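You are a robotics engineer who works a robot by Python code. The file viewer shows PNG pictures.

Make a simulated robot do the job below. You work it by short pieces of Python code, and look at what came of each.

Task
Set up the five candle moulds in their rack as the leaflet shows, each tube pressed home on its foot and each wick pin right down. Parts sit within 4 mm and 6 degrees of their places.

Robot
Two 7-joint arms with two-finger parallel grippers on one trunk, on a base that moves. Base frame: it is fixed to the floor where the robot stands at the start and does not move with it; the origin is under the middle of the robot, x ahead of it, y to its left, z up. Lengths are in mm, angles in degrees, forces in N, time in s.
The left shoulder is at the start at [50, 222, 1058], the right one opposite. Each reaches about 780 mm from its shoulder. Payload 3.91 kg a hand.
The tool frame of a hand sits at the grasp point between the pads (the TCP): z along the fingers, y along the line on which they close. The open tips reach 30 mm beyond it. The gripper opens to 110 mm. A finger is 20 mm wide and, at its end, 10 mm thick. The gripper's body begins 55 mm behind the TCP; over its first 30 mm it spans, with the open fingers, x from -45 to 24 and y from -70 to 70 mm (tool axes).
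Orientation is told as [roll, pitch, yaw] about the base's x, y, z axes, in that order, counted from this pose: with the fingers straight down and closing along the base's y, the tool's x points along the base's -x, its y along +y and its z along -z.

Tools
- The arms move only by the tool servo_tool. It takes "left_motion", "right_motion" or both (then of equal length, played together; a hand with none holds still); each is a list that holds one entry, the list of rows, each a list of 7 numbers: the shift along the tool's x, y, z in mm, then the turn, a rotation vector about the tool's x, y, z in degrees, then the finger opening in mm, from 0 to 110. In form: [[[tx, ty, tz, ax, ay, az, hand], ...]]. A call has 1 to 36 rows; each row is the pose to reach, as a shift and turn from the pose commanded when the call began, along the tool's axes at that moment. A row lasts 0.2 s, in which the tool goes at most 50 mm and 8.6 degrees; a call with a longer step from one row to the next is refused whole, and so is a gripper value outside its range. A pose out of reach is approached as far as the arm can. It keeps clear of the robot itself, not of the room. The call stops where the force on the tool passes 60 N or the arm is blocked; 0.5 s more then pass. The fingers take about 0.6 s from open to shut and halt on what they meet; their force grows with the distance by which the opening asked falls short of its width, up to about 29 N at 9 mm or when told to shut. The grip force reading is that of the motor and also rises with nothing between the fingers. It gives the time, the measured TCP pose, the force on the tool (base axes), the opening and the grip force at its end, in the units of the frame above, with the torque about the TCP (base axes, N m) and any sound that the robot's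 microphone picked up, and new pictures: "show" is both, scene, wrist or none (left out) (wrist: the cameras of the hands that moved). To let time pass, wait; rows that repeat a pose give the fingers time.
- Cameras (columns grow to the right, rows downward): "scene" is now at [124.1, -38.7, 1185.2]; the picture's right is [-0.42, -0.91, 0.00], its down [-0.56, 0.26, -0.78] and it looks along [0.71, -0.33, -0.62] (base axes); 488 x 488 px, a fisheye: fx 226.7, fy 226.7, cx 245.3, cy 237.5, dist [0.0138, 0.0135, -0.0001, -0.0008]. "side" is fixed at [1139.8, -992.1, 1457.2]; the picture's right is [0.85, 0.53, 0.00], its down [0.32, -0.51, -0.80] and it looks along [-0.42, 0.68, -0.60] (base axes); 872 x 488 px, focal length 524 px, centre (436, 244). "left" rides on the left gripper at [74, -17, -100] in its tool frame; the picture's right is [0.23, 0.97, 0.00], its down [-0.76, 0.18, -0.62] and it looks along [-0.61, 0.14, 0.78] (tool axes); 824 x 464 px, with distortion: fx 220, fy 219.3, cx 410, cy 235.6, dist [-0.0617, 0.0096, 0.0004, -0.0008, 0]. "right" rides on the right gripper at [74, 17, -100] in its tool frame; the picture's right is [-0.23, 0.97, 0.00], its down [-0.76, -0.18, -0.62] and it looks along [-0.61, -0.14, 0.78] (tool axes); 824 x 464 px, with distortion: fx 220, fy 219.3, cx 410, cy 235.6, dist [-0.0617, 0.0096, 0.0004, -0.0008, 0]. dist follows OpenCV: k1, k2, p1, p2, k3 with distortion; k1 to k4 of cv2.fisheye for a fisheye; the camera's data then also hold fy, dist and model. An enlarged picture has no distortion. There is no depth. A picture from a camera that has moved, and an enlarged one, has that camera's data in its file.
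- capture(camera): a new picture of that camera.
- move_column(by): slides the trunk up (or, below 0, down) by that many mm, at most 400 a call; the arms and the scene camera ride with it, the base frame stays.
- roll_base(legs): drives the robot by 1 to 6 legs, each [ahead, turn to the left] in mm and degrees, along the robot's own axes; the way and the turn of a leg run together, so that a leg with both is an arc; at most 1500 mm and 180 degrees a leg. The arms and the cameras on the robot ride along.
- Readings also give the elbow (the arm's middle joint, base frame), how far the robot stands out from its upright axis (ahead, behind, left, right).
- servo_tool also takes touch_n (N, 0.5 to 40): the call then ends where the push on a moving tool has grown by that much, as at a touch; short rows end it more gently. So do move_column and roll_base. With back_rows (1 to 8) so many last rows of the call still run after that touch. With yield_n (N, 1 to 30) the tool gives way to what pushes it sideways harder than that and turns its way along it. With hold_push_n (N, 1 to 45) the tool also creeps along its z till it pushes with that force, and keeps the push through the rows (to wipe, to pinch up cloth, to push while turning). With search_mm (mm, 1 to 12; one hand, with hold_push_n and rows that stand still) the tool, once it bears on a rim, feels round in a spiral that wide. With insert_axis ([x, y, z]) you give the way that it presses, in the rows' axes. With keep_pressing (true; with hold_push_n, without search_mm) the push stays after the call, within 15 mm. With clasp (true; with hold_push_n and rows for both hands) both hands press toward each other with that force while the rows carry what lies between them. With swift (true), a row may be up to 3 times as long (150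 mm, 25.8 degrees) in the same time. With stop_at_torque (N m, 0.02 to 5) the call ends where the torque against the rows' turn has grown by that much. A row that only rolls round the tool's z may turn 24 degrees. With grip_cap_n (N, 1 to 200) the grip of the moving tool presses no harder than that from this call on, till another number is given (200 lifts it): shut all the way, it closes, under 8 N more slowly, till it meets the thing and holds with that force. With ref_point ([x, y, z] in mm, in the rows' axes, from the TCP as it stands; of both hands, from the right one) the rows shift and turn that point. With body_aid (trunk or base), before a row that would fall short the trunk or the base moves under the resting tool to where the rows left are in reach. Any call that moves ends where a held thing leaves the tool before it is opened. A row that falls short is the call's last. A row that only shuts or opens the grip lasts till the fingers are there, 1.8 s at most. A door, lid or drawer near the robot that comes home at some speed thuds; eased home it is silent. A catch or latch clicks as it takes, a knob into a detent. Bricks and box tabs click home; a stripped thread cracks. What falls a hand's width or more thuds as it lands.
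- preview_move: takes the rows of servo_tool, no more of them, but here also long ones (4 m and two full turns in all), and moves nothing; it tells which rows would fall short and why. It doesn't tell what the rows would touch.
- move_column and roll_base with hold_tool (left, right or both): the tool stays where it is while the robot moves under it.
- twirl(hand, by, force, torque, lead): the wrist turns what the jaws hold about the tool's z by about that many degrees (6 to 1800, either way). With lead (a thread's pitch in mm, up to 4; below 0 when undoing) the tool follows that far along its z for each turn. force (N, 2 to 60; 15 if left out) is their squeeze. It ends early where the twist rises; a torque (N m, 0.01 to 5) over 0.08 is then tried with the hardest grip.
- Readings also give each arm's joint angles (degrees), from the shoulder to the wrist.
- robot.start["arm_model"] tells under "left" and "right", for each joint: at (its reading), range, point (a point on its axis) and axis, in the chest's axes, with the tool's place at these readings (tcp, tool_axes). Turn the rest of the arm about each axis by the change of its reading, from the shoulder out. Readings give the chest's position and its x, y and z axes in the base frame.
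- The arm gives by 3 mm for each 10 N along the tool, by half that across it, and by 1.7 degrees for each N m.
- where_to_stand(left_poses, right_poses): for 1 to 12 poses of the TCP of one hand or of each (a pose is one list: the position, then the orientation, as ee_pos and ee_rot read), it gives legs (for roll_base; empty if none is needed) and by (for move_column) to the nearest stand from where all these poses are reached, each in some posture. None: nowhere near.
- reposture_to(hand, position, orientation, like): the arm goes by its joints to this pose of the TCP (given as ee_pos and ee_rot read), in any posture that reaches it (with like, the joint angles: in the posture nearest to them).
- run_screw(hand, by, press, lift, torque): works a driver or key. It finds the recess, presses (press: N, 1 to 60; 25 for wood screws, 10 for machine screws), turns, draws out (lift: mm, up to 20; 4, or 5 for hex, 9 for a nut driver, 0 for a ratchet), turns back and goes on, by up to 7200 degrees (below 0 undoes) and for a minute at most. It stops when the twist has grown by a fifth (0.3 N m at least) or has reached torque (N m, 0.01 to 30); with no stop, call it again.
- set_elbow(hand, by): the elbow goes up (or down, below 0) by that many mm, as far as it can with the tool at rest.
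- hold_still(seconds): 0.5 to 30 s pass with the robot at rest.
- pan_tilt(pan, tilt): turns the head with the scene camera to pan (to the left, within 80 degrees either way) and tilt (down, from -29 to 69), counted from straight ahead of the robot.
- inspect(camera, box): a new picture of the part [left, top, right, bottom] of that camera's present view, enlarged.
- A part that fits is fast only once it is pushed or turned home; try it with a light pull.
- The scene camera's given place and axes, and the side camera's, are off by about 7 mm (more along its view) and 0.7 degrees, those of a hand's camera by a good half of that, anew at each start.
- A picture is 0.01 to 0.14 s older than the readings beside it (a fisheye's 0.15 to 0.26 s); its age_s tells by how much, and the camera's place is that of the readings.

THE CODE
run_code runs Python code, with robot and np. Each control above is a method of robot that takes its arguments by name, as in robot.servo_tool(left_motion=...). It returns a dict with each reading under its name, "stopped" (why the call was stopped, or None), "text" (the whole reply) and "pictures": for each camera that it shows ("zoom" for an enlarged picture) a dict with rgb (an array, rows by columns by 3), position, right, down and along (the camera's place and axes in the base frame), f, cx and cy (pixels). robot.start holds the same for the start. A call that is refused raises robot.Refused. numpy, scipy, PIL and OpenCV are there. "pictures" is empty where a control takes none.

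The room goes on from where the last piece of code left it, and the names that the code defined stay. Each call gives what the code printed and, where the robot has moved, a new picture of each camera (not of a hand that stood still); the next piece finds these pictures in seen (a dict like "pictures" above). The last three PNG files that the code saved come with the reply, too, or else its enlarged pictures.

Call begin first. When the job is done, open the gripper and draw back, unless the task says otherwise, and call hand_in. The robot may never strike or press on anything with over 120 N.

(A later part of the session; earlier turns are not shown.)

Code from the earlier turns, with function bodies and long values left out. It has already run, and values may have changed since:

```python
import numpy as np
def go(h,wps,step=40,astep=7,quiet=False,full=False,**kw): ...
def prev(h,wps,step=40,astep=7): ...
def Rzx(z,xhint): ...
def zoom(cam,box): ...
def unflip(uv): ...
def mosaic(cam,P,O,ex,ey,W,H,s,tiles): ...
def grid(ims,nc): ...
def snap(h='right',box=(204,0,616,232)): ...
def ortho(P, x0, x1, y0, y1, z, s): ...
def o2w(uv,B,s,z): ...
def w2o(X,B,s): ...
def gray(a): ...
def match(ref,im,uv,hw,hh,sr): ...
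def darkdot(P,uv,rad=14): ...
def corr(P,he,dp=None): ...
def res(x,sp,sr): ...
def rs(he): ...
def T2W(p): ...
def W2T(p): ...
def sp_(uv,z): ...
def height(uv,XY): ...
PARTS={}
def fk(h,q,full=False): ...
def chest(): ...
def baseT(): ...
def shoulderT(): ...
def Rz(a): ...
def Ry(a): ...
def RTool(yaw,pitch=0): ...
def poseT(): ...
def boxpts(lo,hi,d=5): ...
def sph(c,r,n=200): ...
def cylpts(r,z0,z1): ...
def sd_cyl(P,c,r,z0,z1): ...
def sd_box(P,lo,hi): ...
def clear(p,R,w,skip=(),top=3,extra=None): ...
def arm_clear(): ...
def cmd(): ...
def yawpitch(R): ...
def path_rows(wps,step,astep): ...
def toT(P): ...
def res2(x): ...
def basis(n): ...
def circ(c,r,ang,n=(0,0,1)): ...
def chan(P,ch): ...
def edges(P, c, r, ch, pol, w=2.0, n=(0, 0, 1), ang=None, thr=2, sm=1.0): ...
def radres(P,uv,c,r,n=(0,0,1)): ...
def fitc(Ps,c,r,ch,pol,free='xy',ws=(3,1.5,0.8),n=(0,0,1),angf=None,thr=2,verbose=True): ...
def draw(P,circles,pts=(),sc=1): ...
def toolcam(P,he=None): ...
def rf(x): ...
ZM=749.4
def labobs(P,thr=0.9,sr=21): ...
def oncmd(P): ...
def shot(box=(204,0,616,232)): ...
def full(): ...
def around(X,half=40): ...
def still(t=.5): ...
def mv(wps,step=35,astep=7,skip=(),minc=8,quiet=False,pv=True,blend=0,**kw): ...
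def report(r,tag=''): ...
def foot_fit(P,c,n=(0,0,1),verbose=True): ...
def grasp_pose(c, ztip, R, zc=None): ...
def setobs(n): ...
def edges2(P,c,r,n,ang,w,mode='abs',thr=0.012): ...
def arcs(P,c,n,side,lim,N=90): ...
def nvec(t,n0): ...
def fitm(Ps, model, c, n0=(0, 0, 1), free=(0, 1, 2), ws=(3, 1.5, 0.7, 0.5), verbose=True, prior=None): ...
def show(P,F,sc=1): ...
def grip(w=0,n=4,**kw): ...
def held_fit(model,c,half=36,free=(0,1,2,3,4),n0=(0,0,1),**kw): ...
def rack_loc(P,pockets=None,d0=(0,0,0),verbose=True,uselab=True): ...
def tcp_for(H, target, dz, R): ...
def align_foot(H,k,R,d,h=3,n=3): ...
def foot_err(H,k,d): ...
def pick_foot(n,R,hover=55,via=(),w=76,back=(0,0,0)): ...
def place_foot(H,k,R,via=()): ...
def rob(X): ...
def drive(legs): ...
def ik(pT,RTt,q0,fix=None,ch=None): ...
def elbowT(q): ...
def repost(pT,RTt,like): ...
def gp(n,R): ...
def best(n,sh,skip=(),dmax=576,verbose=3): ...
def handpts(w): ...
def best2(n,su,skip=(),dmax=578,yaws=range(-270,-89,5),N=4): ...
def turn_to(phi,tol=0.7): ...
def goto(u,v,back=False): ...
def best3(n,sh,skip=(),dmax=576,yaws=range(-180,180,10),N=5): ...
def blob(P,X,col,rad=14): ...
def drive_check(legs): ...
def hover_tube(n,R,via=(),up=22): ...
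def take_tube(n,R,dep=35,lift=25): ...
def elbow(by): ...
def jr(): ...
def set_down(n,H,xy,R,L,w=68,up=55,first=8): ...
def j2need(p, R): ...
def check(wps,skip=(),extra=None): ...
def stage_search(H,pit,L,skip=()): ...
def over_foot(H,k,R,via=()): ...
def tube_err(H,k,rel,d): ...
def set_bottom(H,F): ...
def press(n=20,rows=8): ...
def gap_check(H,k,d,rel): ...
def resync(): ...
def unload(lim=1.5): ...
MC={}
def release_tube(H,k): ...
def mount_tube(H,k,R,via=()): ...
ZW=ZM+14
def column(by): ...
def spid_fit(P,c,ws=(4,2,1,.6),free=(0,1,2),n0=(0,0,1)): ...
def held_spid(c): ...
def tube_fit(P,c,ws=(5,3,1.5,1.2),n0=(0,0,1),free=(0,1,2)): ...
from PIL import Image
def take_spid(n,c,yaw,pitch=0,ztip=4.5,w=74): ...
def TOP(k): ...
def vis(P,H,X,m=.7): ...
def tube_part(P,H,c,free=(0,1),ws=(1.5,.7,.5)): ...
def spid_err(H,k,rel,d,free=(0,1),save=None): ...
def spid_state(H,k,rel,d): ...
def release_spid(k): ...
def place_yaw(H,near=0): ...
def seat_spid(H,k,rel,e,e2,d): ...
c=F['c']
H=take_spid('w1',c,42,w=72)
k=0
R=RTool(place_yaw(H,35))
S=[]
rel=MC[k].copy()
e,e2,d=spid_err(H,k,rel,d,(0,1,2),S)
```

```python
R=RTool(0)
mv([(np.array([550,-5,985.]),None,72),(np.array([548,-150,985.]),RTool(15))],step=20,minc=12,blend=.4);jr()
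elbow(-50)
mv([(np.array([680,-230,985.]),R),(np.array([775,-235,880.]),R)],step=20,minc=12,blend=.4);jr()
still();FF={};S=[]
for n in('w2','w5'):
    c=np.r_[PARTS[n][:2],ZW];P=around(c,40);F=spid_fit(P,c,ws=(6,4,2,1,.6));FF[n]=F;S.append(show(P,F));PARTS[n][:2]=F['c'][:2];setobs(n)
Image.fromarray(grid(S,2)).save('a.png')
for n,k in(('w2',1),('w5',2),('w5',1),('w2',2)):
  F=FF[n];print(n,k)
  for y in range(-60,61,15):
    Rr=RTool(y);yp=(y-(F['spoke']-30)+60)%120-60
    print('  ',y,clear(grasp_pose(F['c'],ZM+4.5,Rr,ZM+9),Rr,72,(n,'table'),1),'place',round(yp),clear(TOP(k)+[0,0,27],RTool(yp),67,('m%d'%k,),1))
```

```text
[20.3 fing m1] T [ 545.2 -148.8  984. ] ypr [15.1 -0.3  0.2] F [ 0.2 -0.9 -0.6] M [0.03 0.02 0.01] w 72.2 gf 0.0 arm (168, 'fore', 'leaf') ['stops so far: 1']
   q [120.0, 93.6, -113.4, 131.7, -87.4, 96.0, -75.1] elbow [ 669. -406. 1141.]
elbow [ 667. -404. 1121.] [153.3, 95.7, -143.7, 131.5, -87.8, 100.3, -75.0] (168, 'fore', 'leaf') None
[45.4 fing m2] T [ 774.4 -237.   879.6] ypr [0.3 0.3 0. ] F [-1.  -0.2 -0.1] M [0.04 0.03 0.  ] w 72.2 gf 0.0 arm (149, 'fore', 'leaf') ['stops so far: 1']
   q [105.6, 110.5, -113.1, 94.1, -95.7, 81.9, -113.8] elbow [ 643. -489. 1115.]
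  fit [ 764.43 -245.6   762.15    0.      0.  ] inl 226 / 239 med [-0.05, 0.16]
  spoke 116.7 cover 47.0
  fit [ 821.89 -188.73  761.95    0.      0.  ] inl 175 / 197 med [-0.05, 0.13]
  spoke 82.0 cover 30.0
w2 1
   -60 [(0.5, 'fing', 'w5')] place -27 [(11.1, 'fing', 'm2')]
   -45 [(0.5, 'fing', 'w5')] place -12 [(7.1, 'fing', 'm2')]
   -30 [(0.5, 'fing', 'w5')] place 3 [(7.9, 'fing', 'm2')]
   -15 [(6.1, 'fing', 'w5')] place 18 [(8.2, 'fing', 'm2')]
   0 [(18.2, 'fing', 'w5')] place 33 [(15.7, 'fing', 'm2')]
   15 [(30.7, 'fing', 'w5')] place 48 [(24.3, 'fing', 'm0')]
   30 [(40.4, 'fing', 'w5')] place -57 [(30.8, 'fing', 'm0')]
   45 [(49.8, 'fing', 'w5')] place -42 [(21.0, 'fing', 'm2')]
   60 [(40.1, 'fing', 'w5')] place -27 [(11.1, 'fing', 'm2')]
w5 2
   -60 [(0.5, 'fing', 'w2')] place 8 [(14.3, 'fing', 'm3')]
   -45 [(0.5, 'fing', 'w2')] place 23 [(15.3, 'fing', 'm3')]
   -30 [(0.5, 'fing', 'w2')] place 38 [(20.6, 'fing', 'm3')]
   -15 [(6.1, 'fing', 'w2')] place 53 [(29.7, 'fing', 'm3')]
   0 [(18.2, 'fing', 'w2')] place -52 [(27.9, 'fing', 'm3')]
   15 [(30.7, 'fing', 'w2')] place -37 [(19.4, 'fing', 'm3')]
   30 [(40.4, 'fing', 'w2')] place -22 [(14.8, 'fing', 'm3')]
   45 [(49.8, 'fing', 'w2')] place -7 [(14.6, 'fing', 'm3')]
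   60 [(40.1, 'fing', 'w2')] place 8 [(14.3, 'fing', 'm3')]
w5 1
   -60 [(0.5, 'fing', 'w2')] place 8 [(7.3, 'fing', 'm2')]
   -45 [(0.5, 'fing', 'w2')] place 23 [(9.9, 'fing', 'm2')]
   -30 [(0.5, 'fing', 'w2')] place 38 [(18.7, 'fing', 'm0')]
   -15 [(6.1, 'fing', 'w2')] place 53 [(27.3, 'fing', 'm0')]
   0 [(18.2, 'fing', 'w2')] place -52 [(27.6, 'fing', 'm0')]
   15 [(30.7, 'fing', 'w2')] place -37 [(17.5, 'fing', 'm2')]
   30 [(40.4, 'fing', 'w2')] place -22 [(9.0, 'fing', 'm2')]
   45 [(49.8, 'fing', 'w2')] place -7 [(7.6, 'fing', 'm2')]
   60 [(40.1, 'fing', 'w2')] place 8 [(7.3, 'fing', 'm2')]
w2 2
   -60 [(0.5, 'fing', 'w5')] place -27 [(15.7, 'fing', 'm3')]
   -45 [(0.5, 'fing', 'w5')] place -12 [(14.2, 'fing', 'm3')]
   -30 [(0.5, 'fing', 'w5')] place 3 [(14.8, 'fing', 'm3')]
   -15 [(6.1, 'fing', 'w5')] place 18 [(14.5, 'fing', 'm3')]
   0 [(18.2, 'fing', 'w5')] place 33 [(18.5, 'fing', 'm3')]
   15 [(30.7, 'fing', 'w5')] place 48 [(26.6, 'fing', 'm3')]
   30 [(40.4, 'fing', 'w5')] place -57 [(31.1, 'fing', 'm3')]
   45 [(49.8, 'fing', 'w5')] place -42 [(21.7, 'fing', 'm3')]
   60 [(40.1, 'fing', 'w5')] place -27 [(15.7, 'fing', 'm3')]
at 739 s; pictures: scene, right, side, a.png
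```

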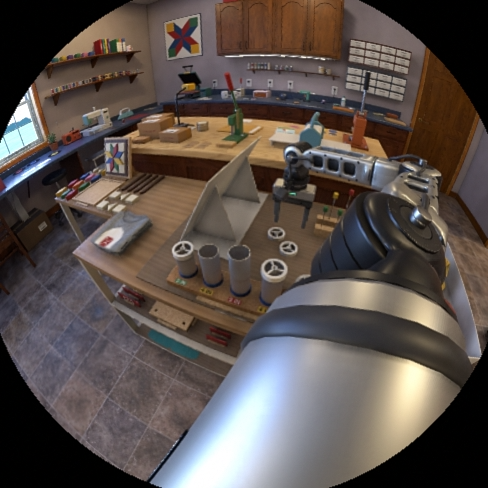

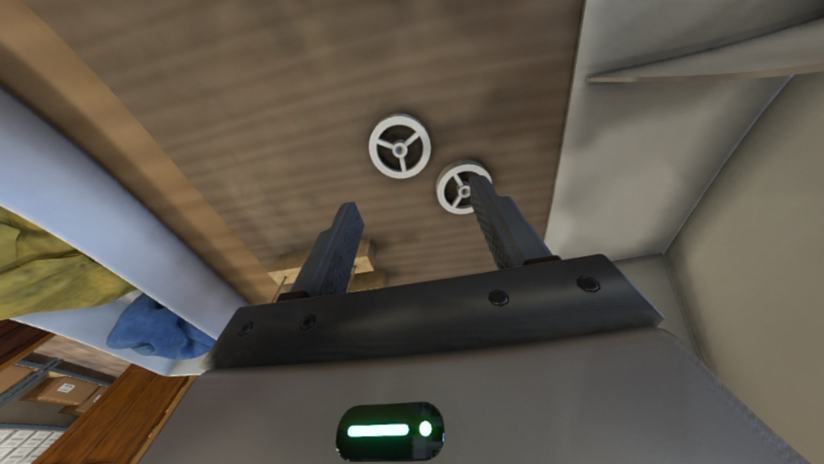

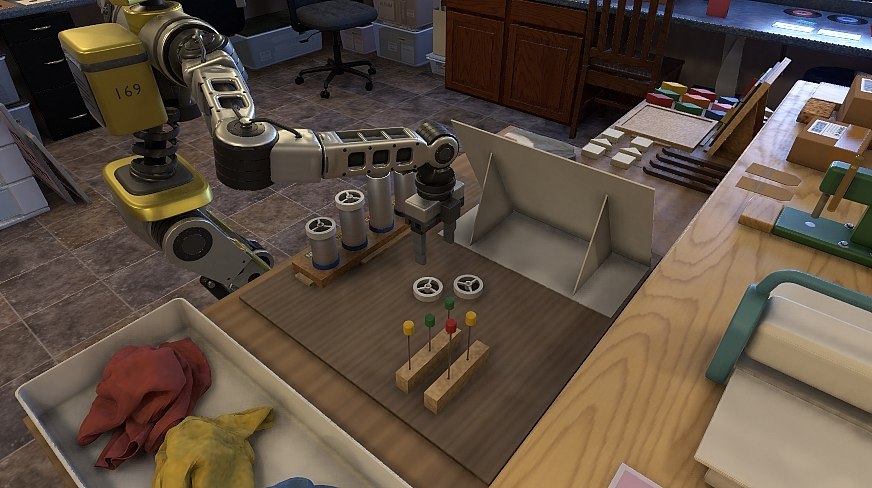

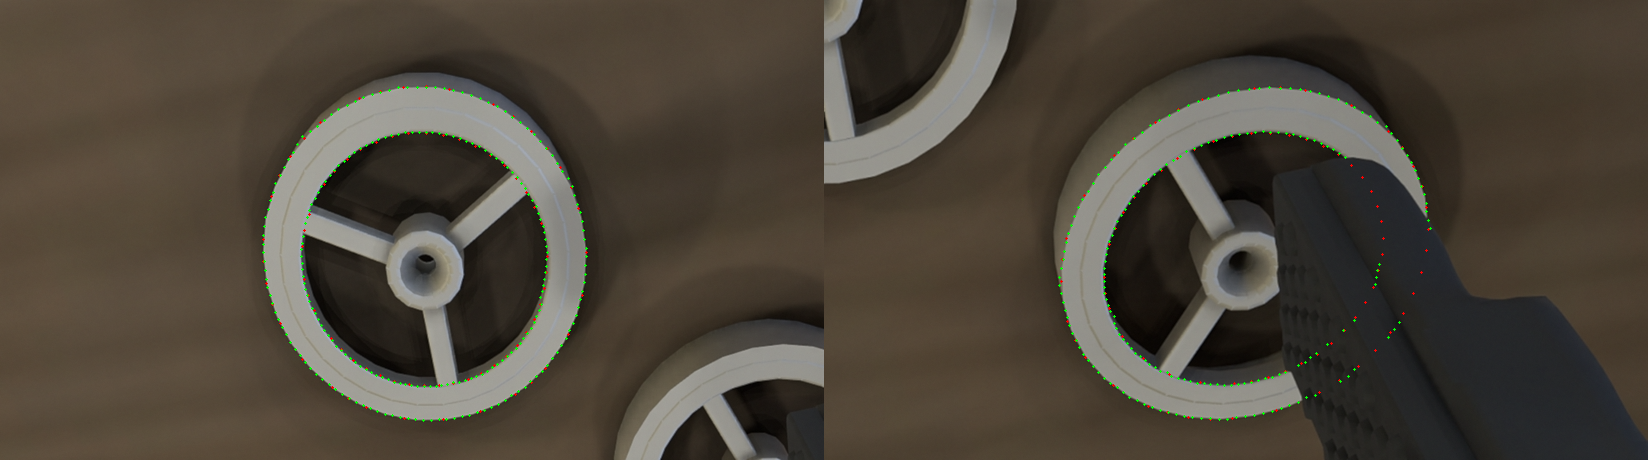

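```python
c=FF['w2']['c'];Rr=RTool(8)
mv([(np.r_[c[:2],835],Rr,72)],step=12,minc=12,blend=.4);jr()
H=take_spid('w2',c,8,w=72);jr();print(place_yaw(H,40))
```

```text
[37.2 fing w2] T [ 764.1 -246.1  834.2] ypr [ 7.9 -0.1 -0. ] F [ 0.2 -1.2 -0.1] M [-0.02  0.04  0.01] w 72.2 gf 0.1 arm (152, 'fore', 'leaf') ['stops so far: 1']
   q [102.5, 110.5, -120.0, 95.0, -96.3, 72.1, -119.9] elbow [ 643. -491. 1114.]
[8.2 fing w2] T [ 764.6 -244.1  802.5] ypr [8. 0. 0.] F [ 0.4  0.4 -0.1] M [0.01 0.01 0.03] w 72.2 gf 0.0 arm (133, 'fore', 'pG2') ['stops so far: 1']
  fit [ 763.55 -246.33  762.73    0.      0.  ] inl 228 / 240 med [-0.06, 0.16]
  spoke 116.6 cover 49.0
  spoke rel. tool 108.6
[4.5 fing table] T [ 764.6 -247.1  783.3] ypr [8. 0. 0.] F [1.3 0.8 0.2] M [-0.    0.02  0.01] w 72.2 gf 0.1 arm (122, 'fore', 'pG2') ['stops so far: 1']
[4.5 fing table] T [ 764.6 -247.1  783.2] ypr [8. 0. 0.] F [-0.4 -0.9 -0.3] M [-0.01  0.01  0.02] w 57.3 gf 29.1 arm (122, 'fore', 'pG2') ['stops so far: 1']
[17.0 fing table] T [ 763.5 -247.8  807.1] ypr [8. 0. 0.] F [ 0.6 -0.8  0.9] M [0.01 0.03 0.03] w 57.3 gf 28.8 arm (138, 'fore', 'pG2') ['stops so far: 1']
  fit [ 763.38 -246.48  787.95   -0.05   -0.  ] inl 204 / 239 med [-0.05, 0.17]
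  spoke 116.6 cover 49.0
  held [ 0.19 -0.12 20.95] [ 0.  0. -1.]
   q [98.1, 107.4, -123.6, 92.7, -94.1, 64.2, -119.6] elbow [ 650. -479. 1123.]
41.4216962401415
at 747 s; pictures: scene, right, side, a.png
```

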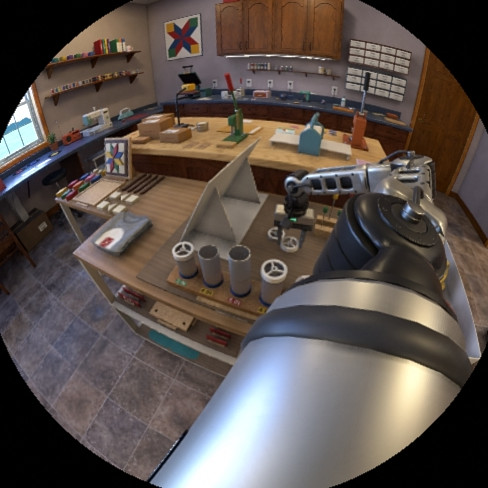

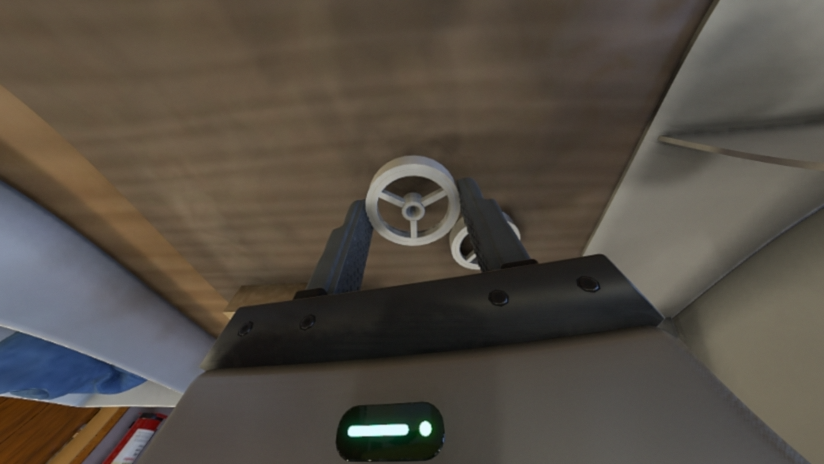

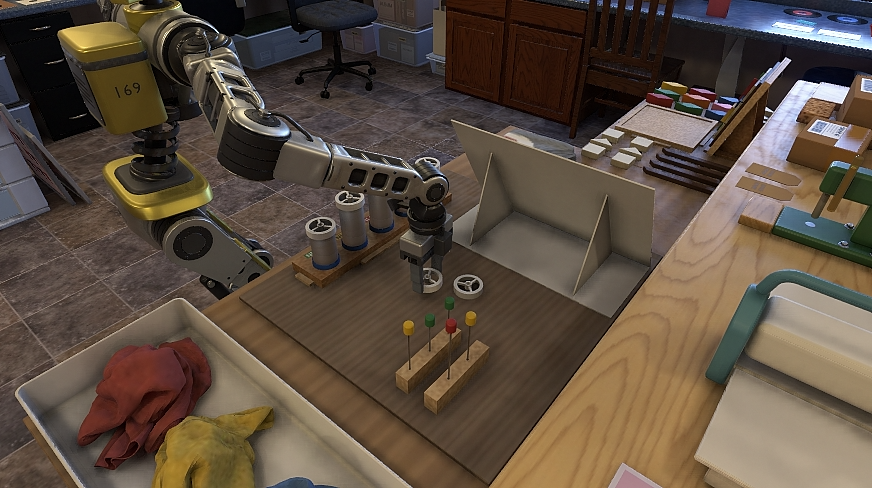

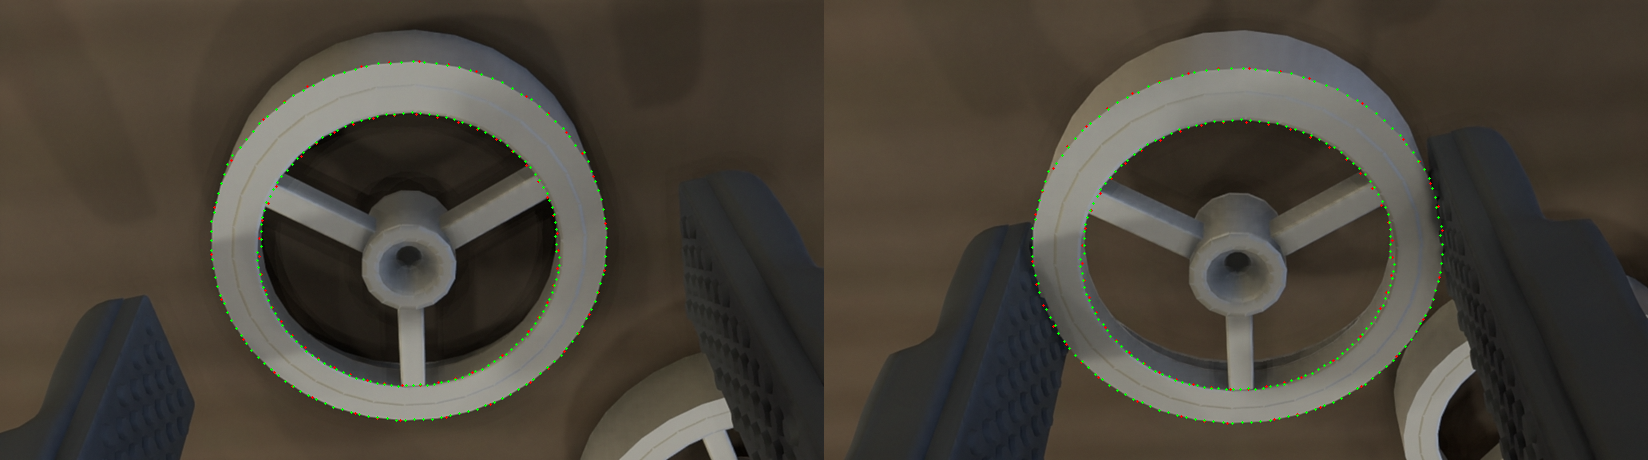

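```python
k=1;R=RTool(place_yaw(H,40))
mv([(np.array([760,-246,860.]),None),(np.array([700,-225,975.]),RTool(20))],step=18,minc=12);jr()
mv([(np.array([575,-140,975.]),R),(tcp_for(H,TOP(k)+[0,0,55],-14,R),R),(tcp_for(H,TOP(k)+[0,0,28],-14,R),R)],step=14,astep=6,minc=12,blend=.4);jr()
S=[];rel=MC[k].copy();still();d=rack_loc(shot(),pockets=())
e,e2,d=spid_err(H,k,rel,d,(0,1,2),S)
Image.fromarray(grid(S,2)).save('a.png')
```

```text
[30.2 held w5] T [ 699.7 -225.   973.8] ypr [19.9  0.   0.1] F [-0.6 -0.9  0.1] M [-0.    0.01  0.02] w 57.3 gf 28.8 arm (182, 'fore', 'leaf') ['stops so far: 1']
   q [96.0, 113.0, -89.4, 113.1, -89.8, 96.4, -118.4] elbow [ 640. -503. 1134.]
[27.1 held m1] T [557.  -80.9 945.4] ypr [41.4 -0.1 -0. ] F [ 0.3 -1.  -0.4] M [-0.01 -0.05  0.  ] w 57.3 gf 29.6 arm (106, 'fore', 'leaf') ['stops so far: 1']
   q [87.8, 81.2, -90.3, 117.1, -91.5, 87.9, -104.1] elbow [ 675. -346. 1149.]
  rack d [-0.04  0.43 -1.29] pockets [] labs [(3, [-0.0, 0.1]), (4, [-0.0, -0.1]), (5, [0.0, 0.0]), (6, [0.0, -0.0]), (7, [0.0, -0.0]), (8, [0.1, -0.0]), (9, [-0.1, 0.1])]
  skirt vs tube: labels [ 0.1  -0.21 29.35]  direct [ 0.54 -0.14 26.94] (131, 128)
at 754 s; pictures: scene, right, side, a.png
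```

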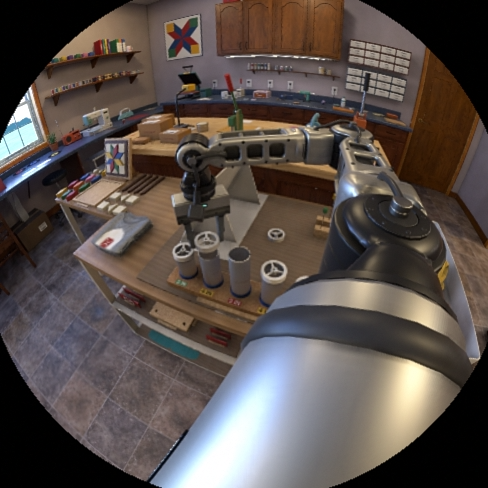

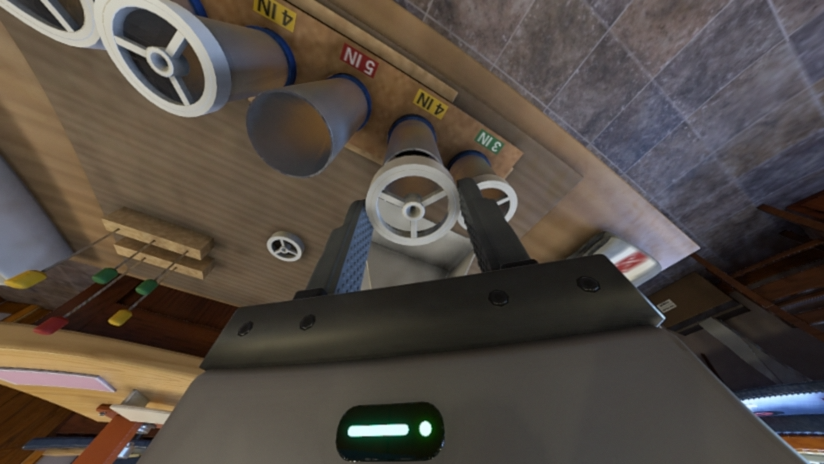

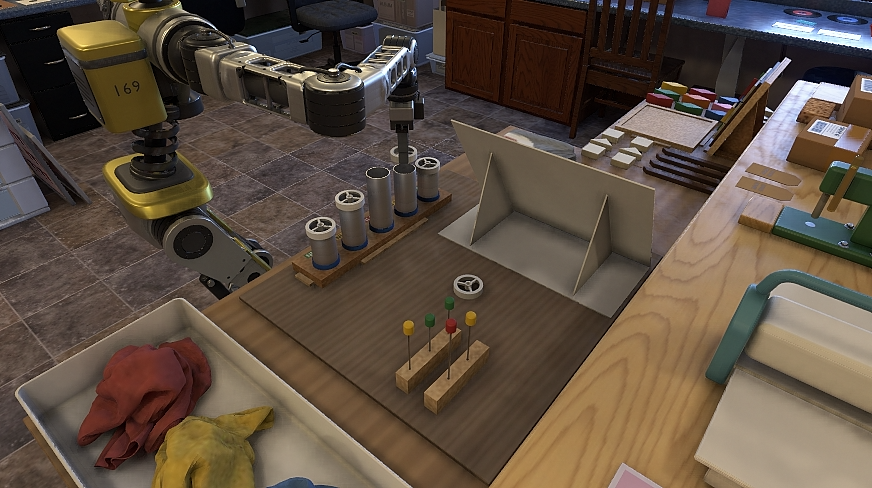

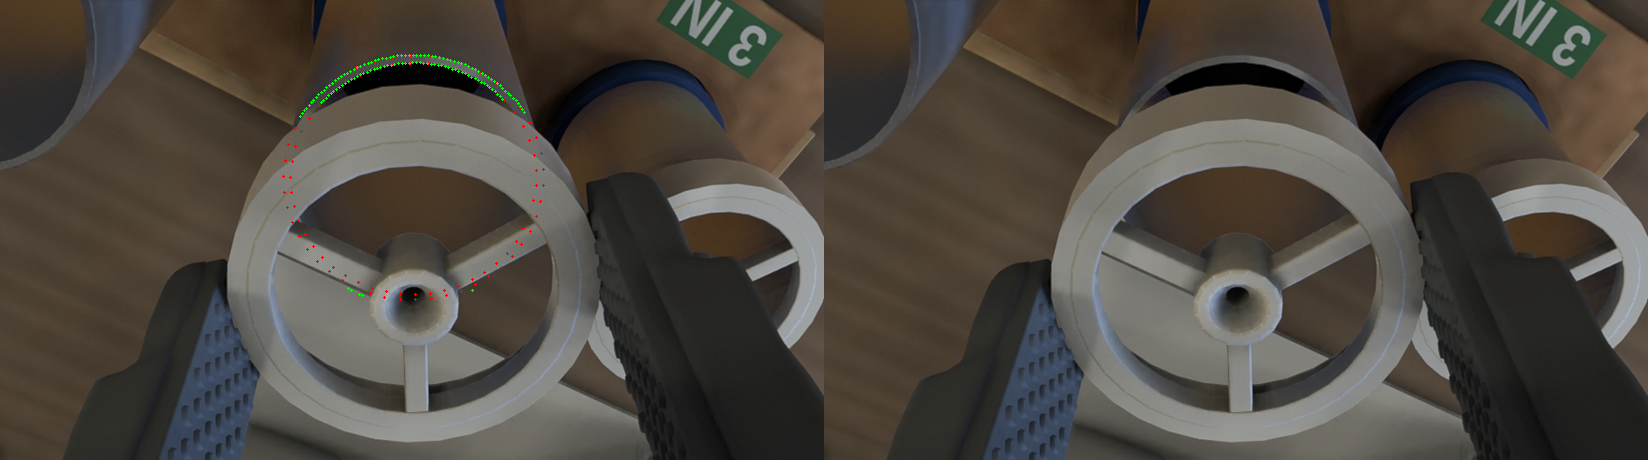

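```python
e,e2,d=spid_err(H,k,rel,d,(0,1))
seat_spid(H,k,rel,e,e2,d)
```

```text
skirt vs tube: labels [ 0.09 -0.25 29.25]  direct [-0.02 -0.52 29.25] (128, 128)
  skirt vs tube: labels [ 0.06 -0.31  6.02]  direct [-0.03 -0.55  6.02] (144, 170)
  skirt vs tube: labels [-0.07 -0.39  2.38]  direct [-0.22 -0.61  2.38] (131, 174)
[-11.5 fing m1] T [557.9 -81.  906.9] ypr [41.4 -0.1 -0. ] F [-0.4  0.2  1.1] M [-0.01 -0.03  0.02] w 57.3 gf 29.1 arm (81, 'fore', 'leaf') ['stops so far: 1', "stopped in row 18 (right hand): the force on the tool changed by as much as was asked; the commanded pose now lies on the row's line, as far along as "]
  fit [557.04 -80.25 885.95   0.     0.  ] inl 190 / 238 med [-0.06, 0.21]
  spoke 30.5 cover 44.0
  spider top vs tube top [-0.02  0.73  5.47]
[-14.8 fing m1] T [557.7 -81.1 906.9] ypr [41.4 -0.1 -0. ] F [ 0.2 -0.6  0.2] M [ 0.   -0.01  0.03] w 57.3 gf 28.9 arm (82, 'fore', 'leaf') ['stops so far: 1', "stopped in row 7 (right hand): the force on the tool changed by as much as was asked; the commanded pose now lies on the row's line, as far along as t"]
  fit [557.04 -80.24 885.94   0.     0.  ] inl 189 / 237 med [-0.06, 0.21]
  spoke 30.3 cover 43.0
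  spider top vs tube top [-0.24  0.75  5.53]
  unloaded 0.7
[2.6 fing m1] T [558.1 -80.7 938.8] ypr [41.4 -0.1 -0. ] F [0.1 0.3 0.1] M [-0.01  0.01  0.01] w 67.3 gf 0.0 arm (102, 'fore', 'leaf') ['stops so far: 1']
  fit [556.83 -79.99 886.1    0.08   0.32] inl 222 / 240 med [-0.07, 0.15]
  spoke 30.5 cover 44.0
spider top rel. pocket [  0.4    1.95 116.58] tube [  0.88   1.22 110.69]
at 768 s; pictures: scene, right, side, a.png
```

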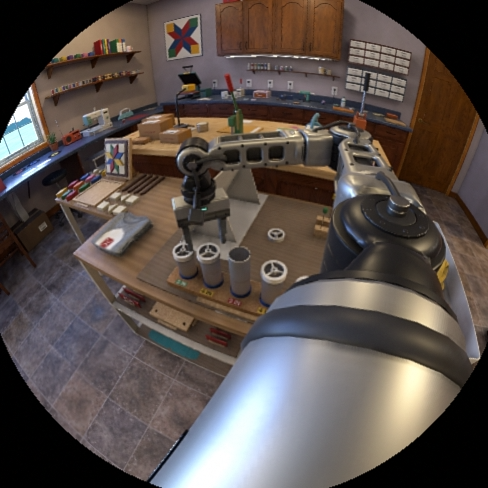

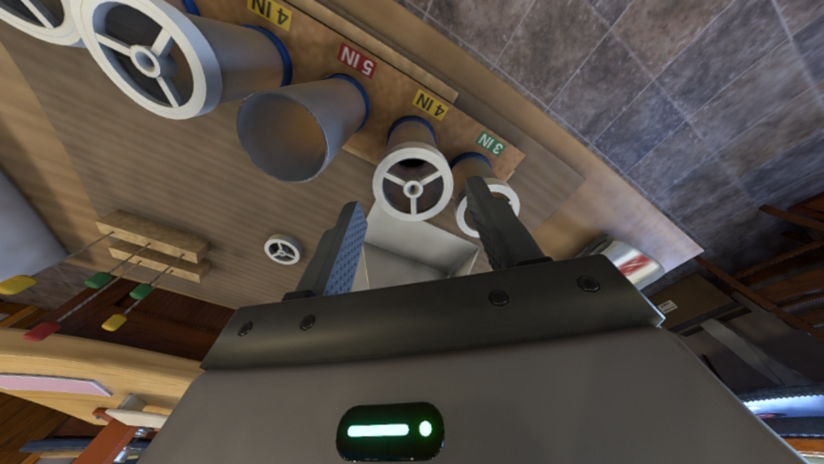

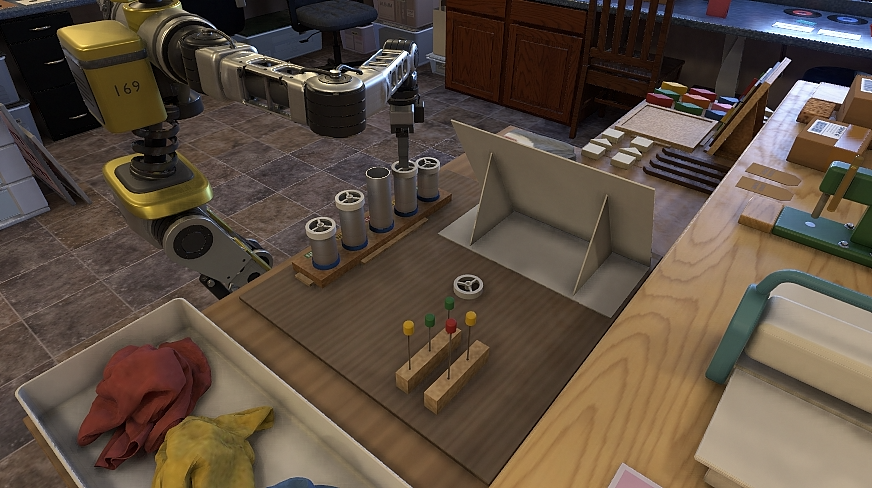

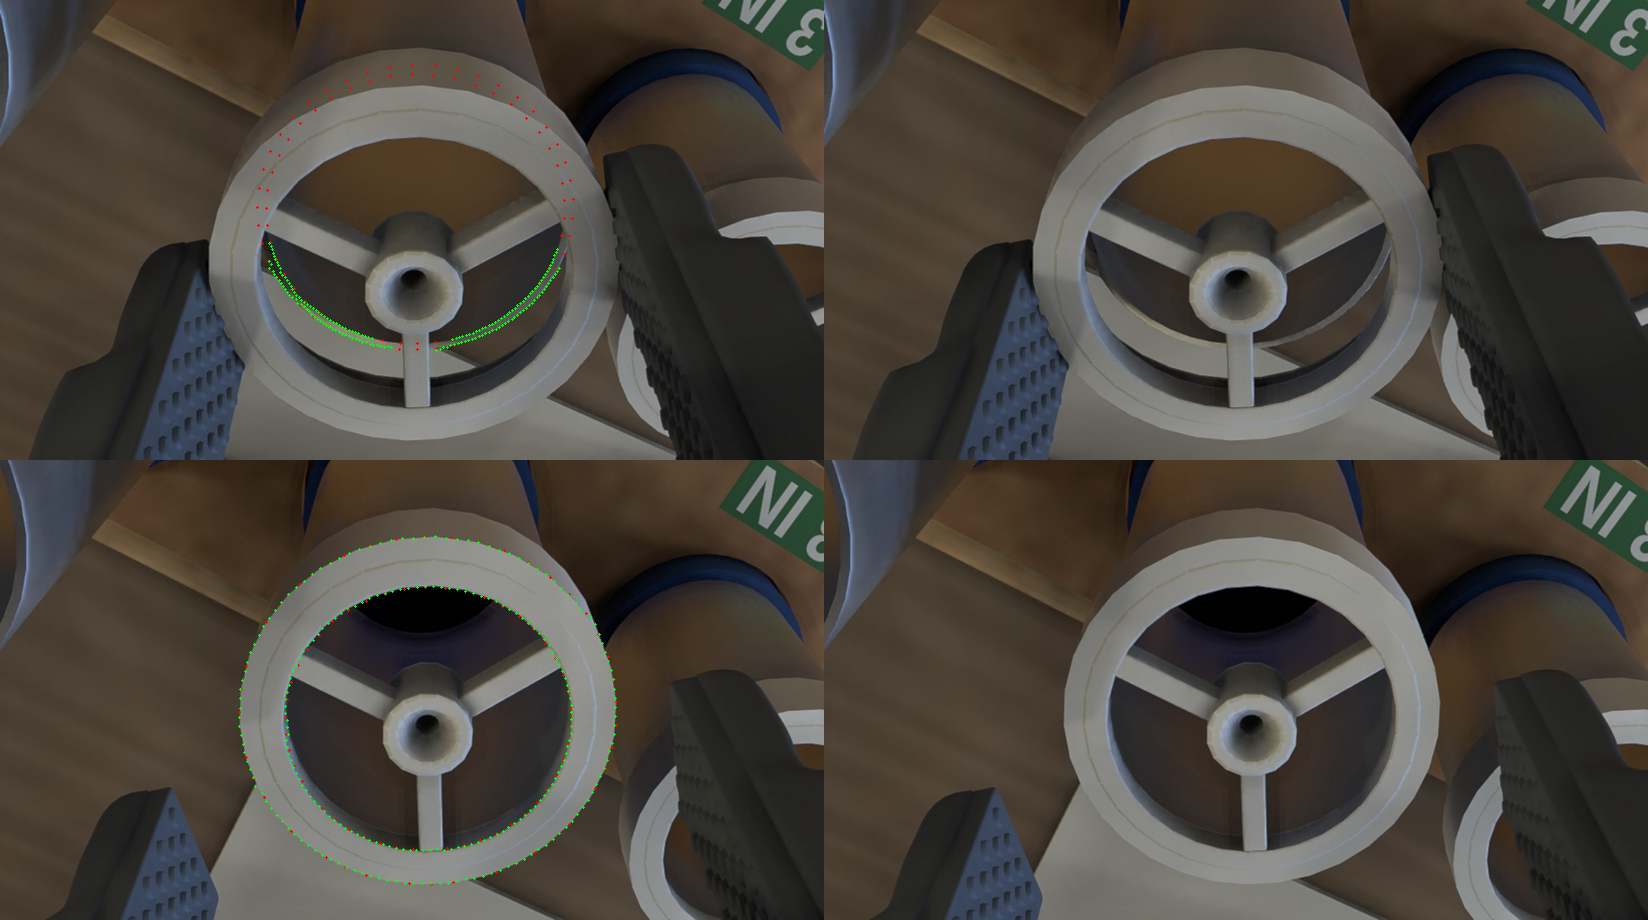

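```python
c=FF['w5']['c'];Rr=RTool(-25)
mv([(np.array([556,-82,980.]),None,72),(np.array([575,-150,980.]),RTool(30)),(np.array([720,-215,975.]),RTool(0))],step=20,minc=12,blend=.4);jr()
mv([(np.array([810,-200,890.]),Rr),(np.r_[c[:2],835],Rr,72)],step=16,minc=15,blend=.4);jr()
H=take_spid('w5',c,-25,w=72);jr();print(place_yaw(H,40))
```

```text
[26.1 fing m2] T [ 719.8 -214.4  976.6] ypr [0.1 0.2 0.2] F [-0.4 -0.1  0.1] M [-0.01 -0.01 -0.02] w 72.2 gf 0.1 arm (177, 'fore', 'leaf') ['stops so far: 1']
   q [88.0, 110.3, -84.5, 107.3, -88.0, 93.2, -101.7] elbow [ 646. -493. 1149.]
[37.2 fing w5] T [ 821.8 -191.3  835.1] ypr [-25.   -0.1   0. ] F [-0.6  0.2 -0.2] M [ 0.   -0.01  0.  ] w 72.2 gf 0.0 arm (96, 'fore', 'leaf') ['stops so far: 1']
   q [76.0, 92.5, -101.7, 72.1, -81.2, 65.7, -95.9] elbow [ 669. -407. 1146.]
[8.2 fing w5] T [ 822.1 -188.9  803.5] ypr [-25.   -0.1   0.1] F [ 0.2  0.  -0.4] M [ 0.01 -0.03  0.  ] w 72.2 gf 0.1 arm (97, 'fore', 'leaf') ['stops so far: 1']
  fit [ 820.63 -189.31  761.48    0.      0.  ] inl 224 / 240 med [-0.05, 0.17]
  spoke 82.5 cover 44.0
  spoke rel. tool 107.5
[4.5 fing table] T [ 821.1 -190.7  785.1] ypr [-25.   -0.2   0. ] F [ 0.2  0.4 -0.9] M [ 0.02 -0.02 -0.04] w 72.2 gf 0.1 arm (102, 'fore', 'leaf') ['stops so far: 1']
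[4.5 fing table] T [ 820.9 -190.4  785. ] ypr [-25.   -0.2   0. ] F [0.2 0.1 0.3] M [0.02 0.   0.  ] w 57.3 gf 28.6 arm (102, 'fore', 'leaf') ['stops so far: 1']
[17.0 fing table] T [ 822.1 -191.2  809.7] ypr [-25.   -0.2   0.1] F [-0.3 -0.3  0.1] M [0.02 0.01 0.  ] w 57.3 gf 29.1 arm (97, 'fore', 'leaf') ['stops so far: 1']
  fit [ 819.59 -189.01  787.29    0.07   -0.51] inl 188 / 235 med [-0.09, 0.15]
  spoke 82.3 cover 41.0
  held [ 1.07 -0.17 21.61] [-0.   -0.01 -1.  ]
   q [71.9, 90.1, -103.0, 69.9, -78.6, 61.0, -96.7] elbow [ 671. -397. 1133.]
42.6588690100355
at 781 s; pictures: scene, right, side, a.png
```

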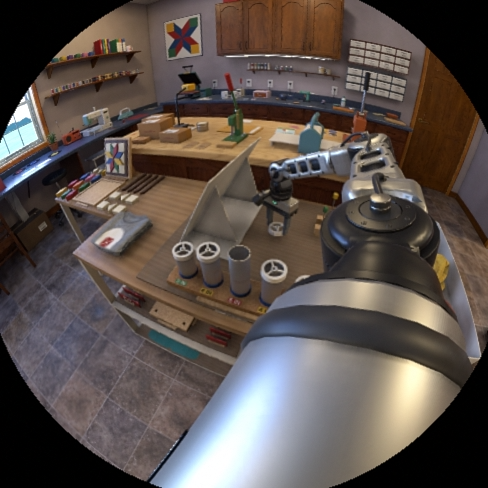

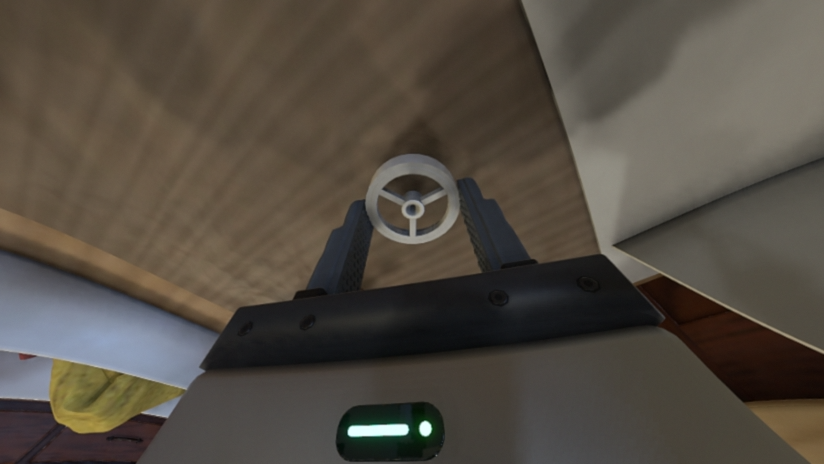

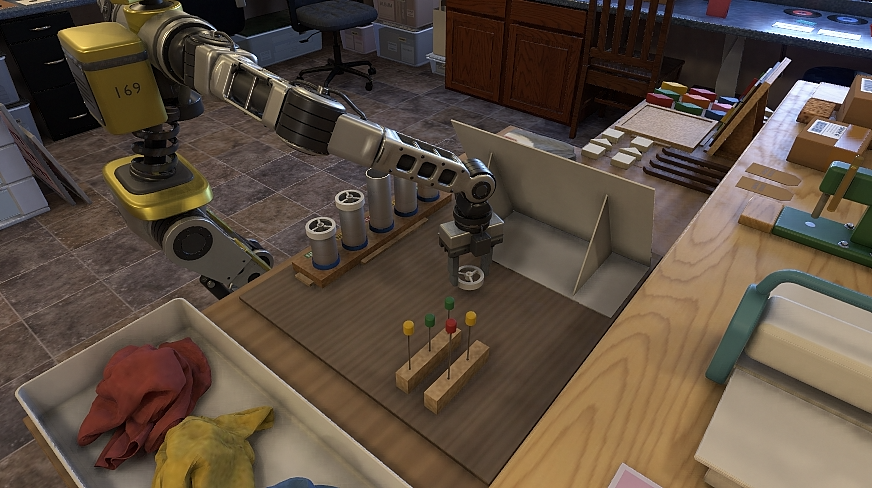

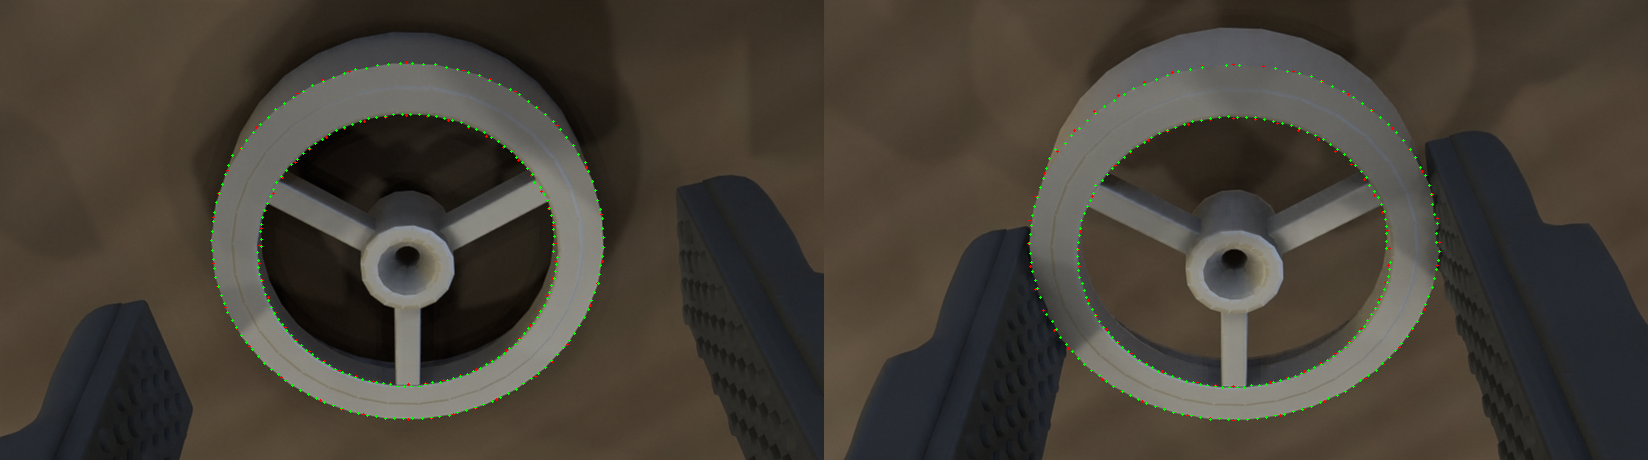

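```python
k=2;R=RTool(place_yaw(H,40))
mv([(np.array([810,-200,870.]),None),(np.array([720,-215,980.]),RTool(0))],step=18,minc=12);jr()
mv([(tcp_for(H,TOP(k)+[30,-5,36],-14,R),R),(tcp_for(H,TOP(k)+[0,0,28],-14,R),R)],step=14,astep=6,minc=12,blend=.4);jr()
S=[];rel=MC[k].copy();still();d=rack_loc(shot(),pockets=())
e,e2,d=spid_err(H,k,rel,d,(0,1),S)
Image.fromarray(grid(S,2)).save('a.png')
seat_spid(H,k,rel,e,e2,d)
```

```text
[35.9 held table] T [ 720.7 -213.3  979.4] ypr [-0.4  0.  -0.1] F [ 0.7  0.1 -0.1] M [-0.01  0.02 -0.01] w 57.3 gf 29.0 arm (177, 'fore', 'leaf') ['stops so far: 1']
   q [82.6, 110.1, -80.2, 107.3, -86.9, 92.0, -100.9] elbow [ 644. -495. 1160.]
[27.1 held m2] T [ 560.9 -162.8  973.2] ypr [42.3  0.  -0.3] F [-0.4  0.3 -0.4] M [0.01 0.02 0.  ] w 57.3 gf 28.8 arm (159, 'fore', 'leaf') ['stops so far: 1']
   q [78.6, 97.5, -74.3, 131.5, -86.0, 92.6, -106.7] elbow [ 665. -429. 1149.]
  rack d [ 0.23  0.25 -1.55] pockets [] labs [(1, [0.7, 0.2]), (2, [0.4, -0.0]), (3, [0.3, 0.0]), (4, [0.0, -0.1]), (5, [0.0, -0.0]), (6, [-0.2, -0.0]), (7, [-0.3, 0.0]), (8, [-0.6, 0.2]), (9, [-0.7, 0.3])]
  skirt vs tube: labels [ 0.99 -0.02 30.1 ]  direct [ 1.35 -0.34 30.1 ] (145, 148)
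  skirt vs tube: labels [-0.53 -0.16  6.53]  direct [-0.44 -0.52  6.53] (151, 172)
  skirt vs tube: labels [-0.97  0.81  2.57]  direct [-0.65  0.46  2.57] (92, 174)
  skirt vs tube: labels [0.38 0.33 1.19]  direct [0.92 0.05 1.19] (135, 170)
  skirt vs tube: labels [0.37 0.31 2.77]  direct [ 0.79 -0.03  2.77] (151, 174)
  skirt vs tube: labels [-0.57 -0.15  2.94]  direct [-0.29 -0.51  2.94] (146, 178)
[-11.8 fing m2] T [ 558.3 -162.6  934.5] ypr [42.3  0.1 -0.2] F [ 0.4 -0.5  1.3] M [0.02 0.   0.01] w 57.3 gf 28.9 arm (135, 'fore', 'leaf') ['stops so far: 1', "stopped in row 18 (right hand): the force on the tool changed by as much as was asked; the commanded pose now lies on the row's line, as far along as "]
  fit [ 558.01 -163.69  912.44    0.      0.  ] inl 195 / 239 med [-0.06, 0.19]
  spoke 30.0 cover 45.0
  spider top vs tube top [0.23 0.18 5.46]
[-12.8 fing m2] T [ 558.4 -162.2  934.5] ypr [42.3  0.  -0.2] F [-0.6  0.2  0.2] M [0.04 0.01 0.  ] w 57.3 gf 28.8 arm (135, 'fore', 'leaf') ['stops so far: 1', "stopped in row 6 (right hand): the force on the tool changed by as much as was asked; the commanded pose now lies on the row's line, as far along as t"]
  fit [ 558.   -163.71  912.47    0.      0.  ] inl 198 / 239 med [-0.06, 0.19]
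  spoke 30.0 cover 45.0
  spider top vs tube top [0.26 0.47 5.37]
  unloaded 0.3
[3.6 fing m2] T [ 557.5 -163.   962.5] ypr [42.6  0.   0. ] F [ 0.8 -0.1  0.7] M [-0.   -0.04 -0.01] w 67.0 gf 0.0 arm (152, 'fore', 'leaf') ['stops so far: 1']
  fit [ 557.7  -163.36  914.25   -0.09    0.37] inl 217 / 239 med [-0.09, 0.14]
  spoke 29.5 cover 44.0
spider top rel. pocket [  0.95   0.94 142.22] tube [  1.21   0.73 136.34]
at 804 s; pictures: scene, right, side, a.png
```

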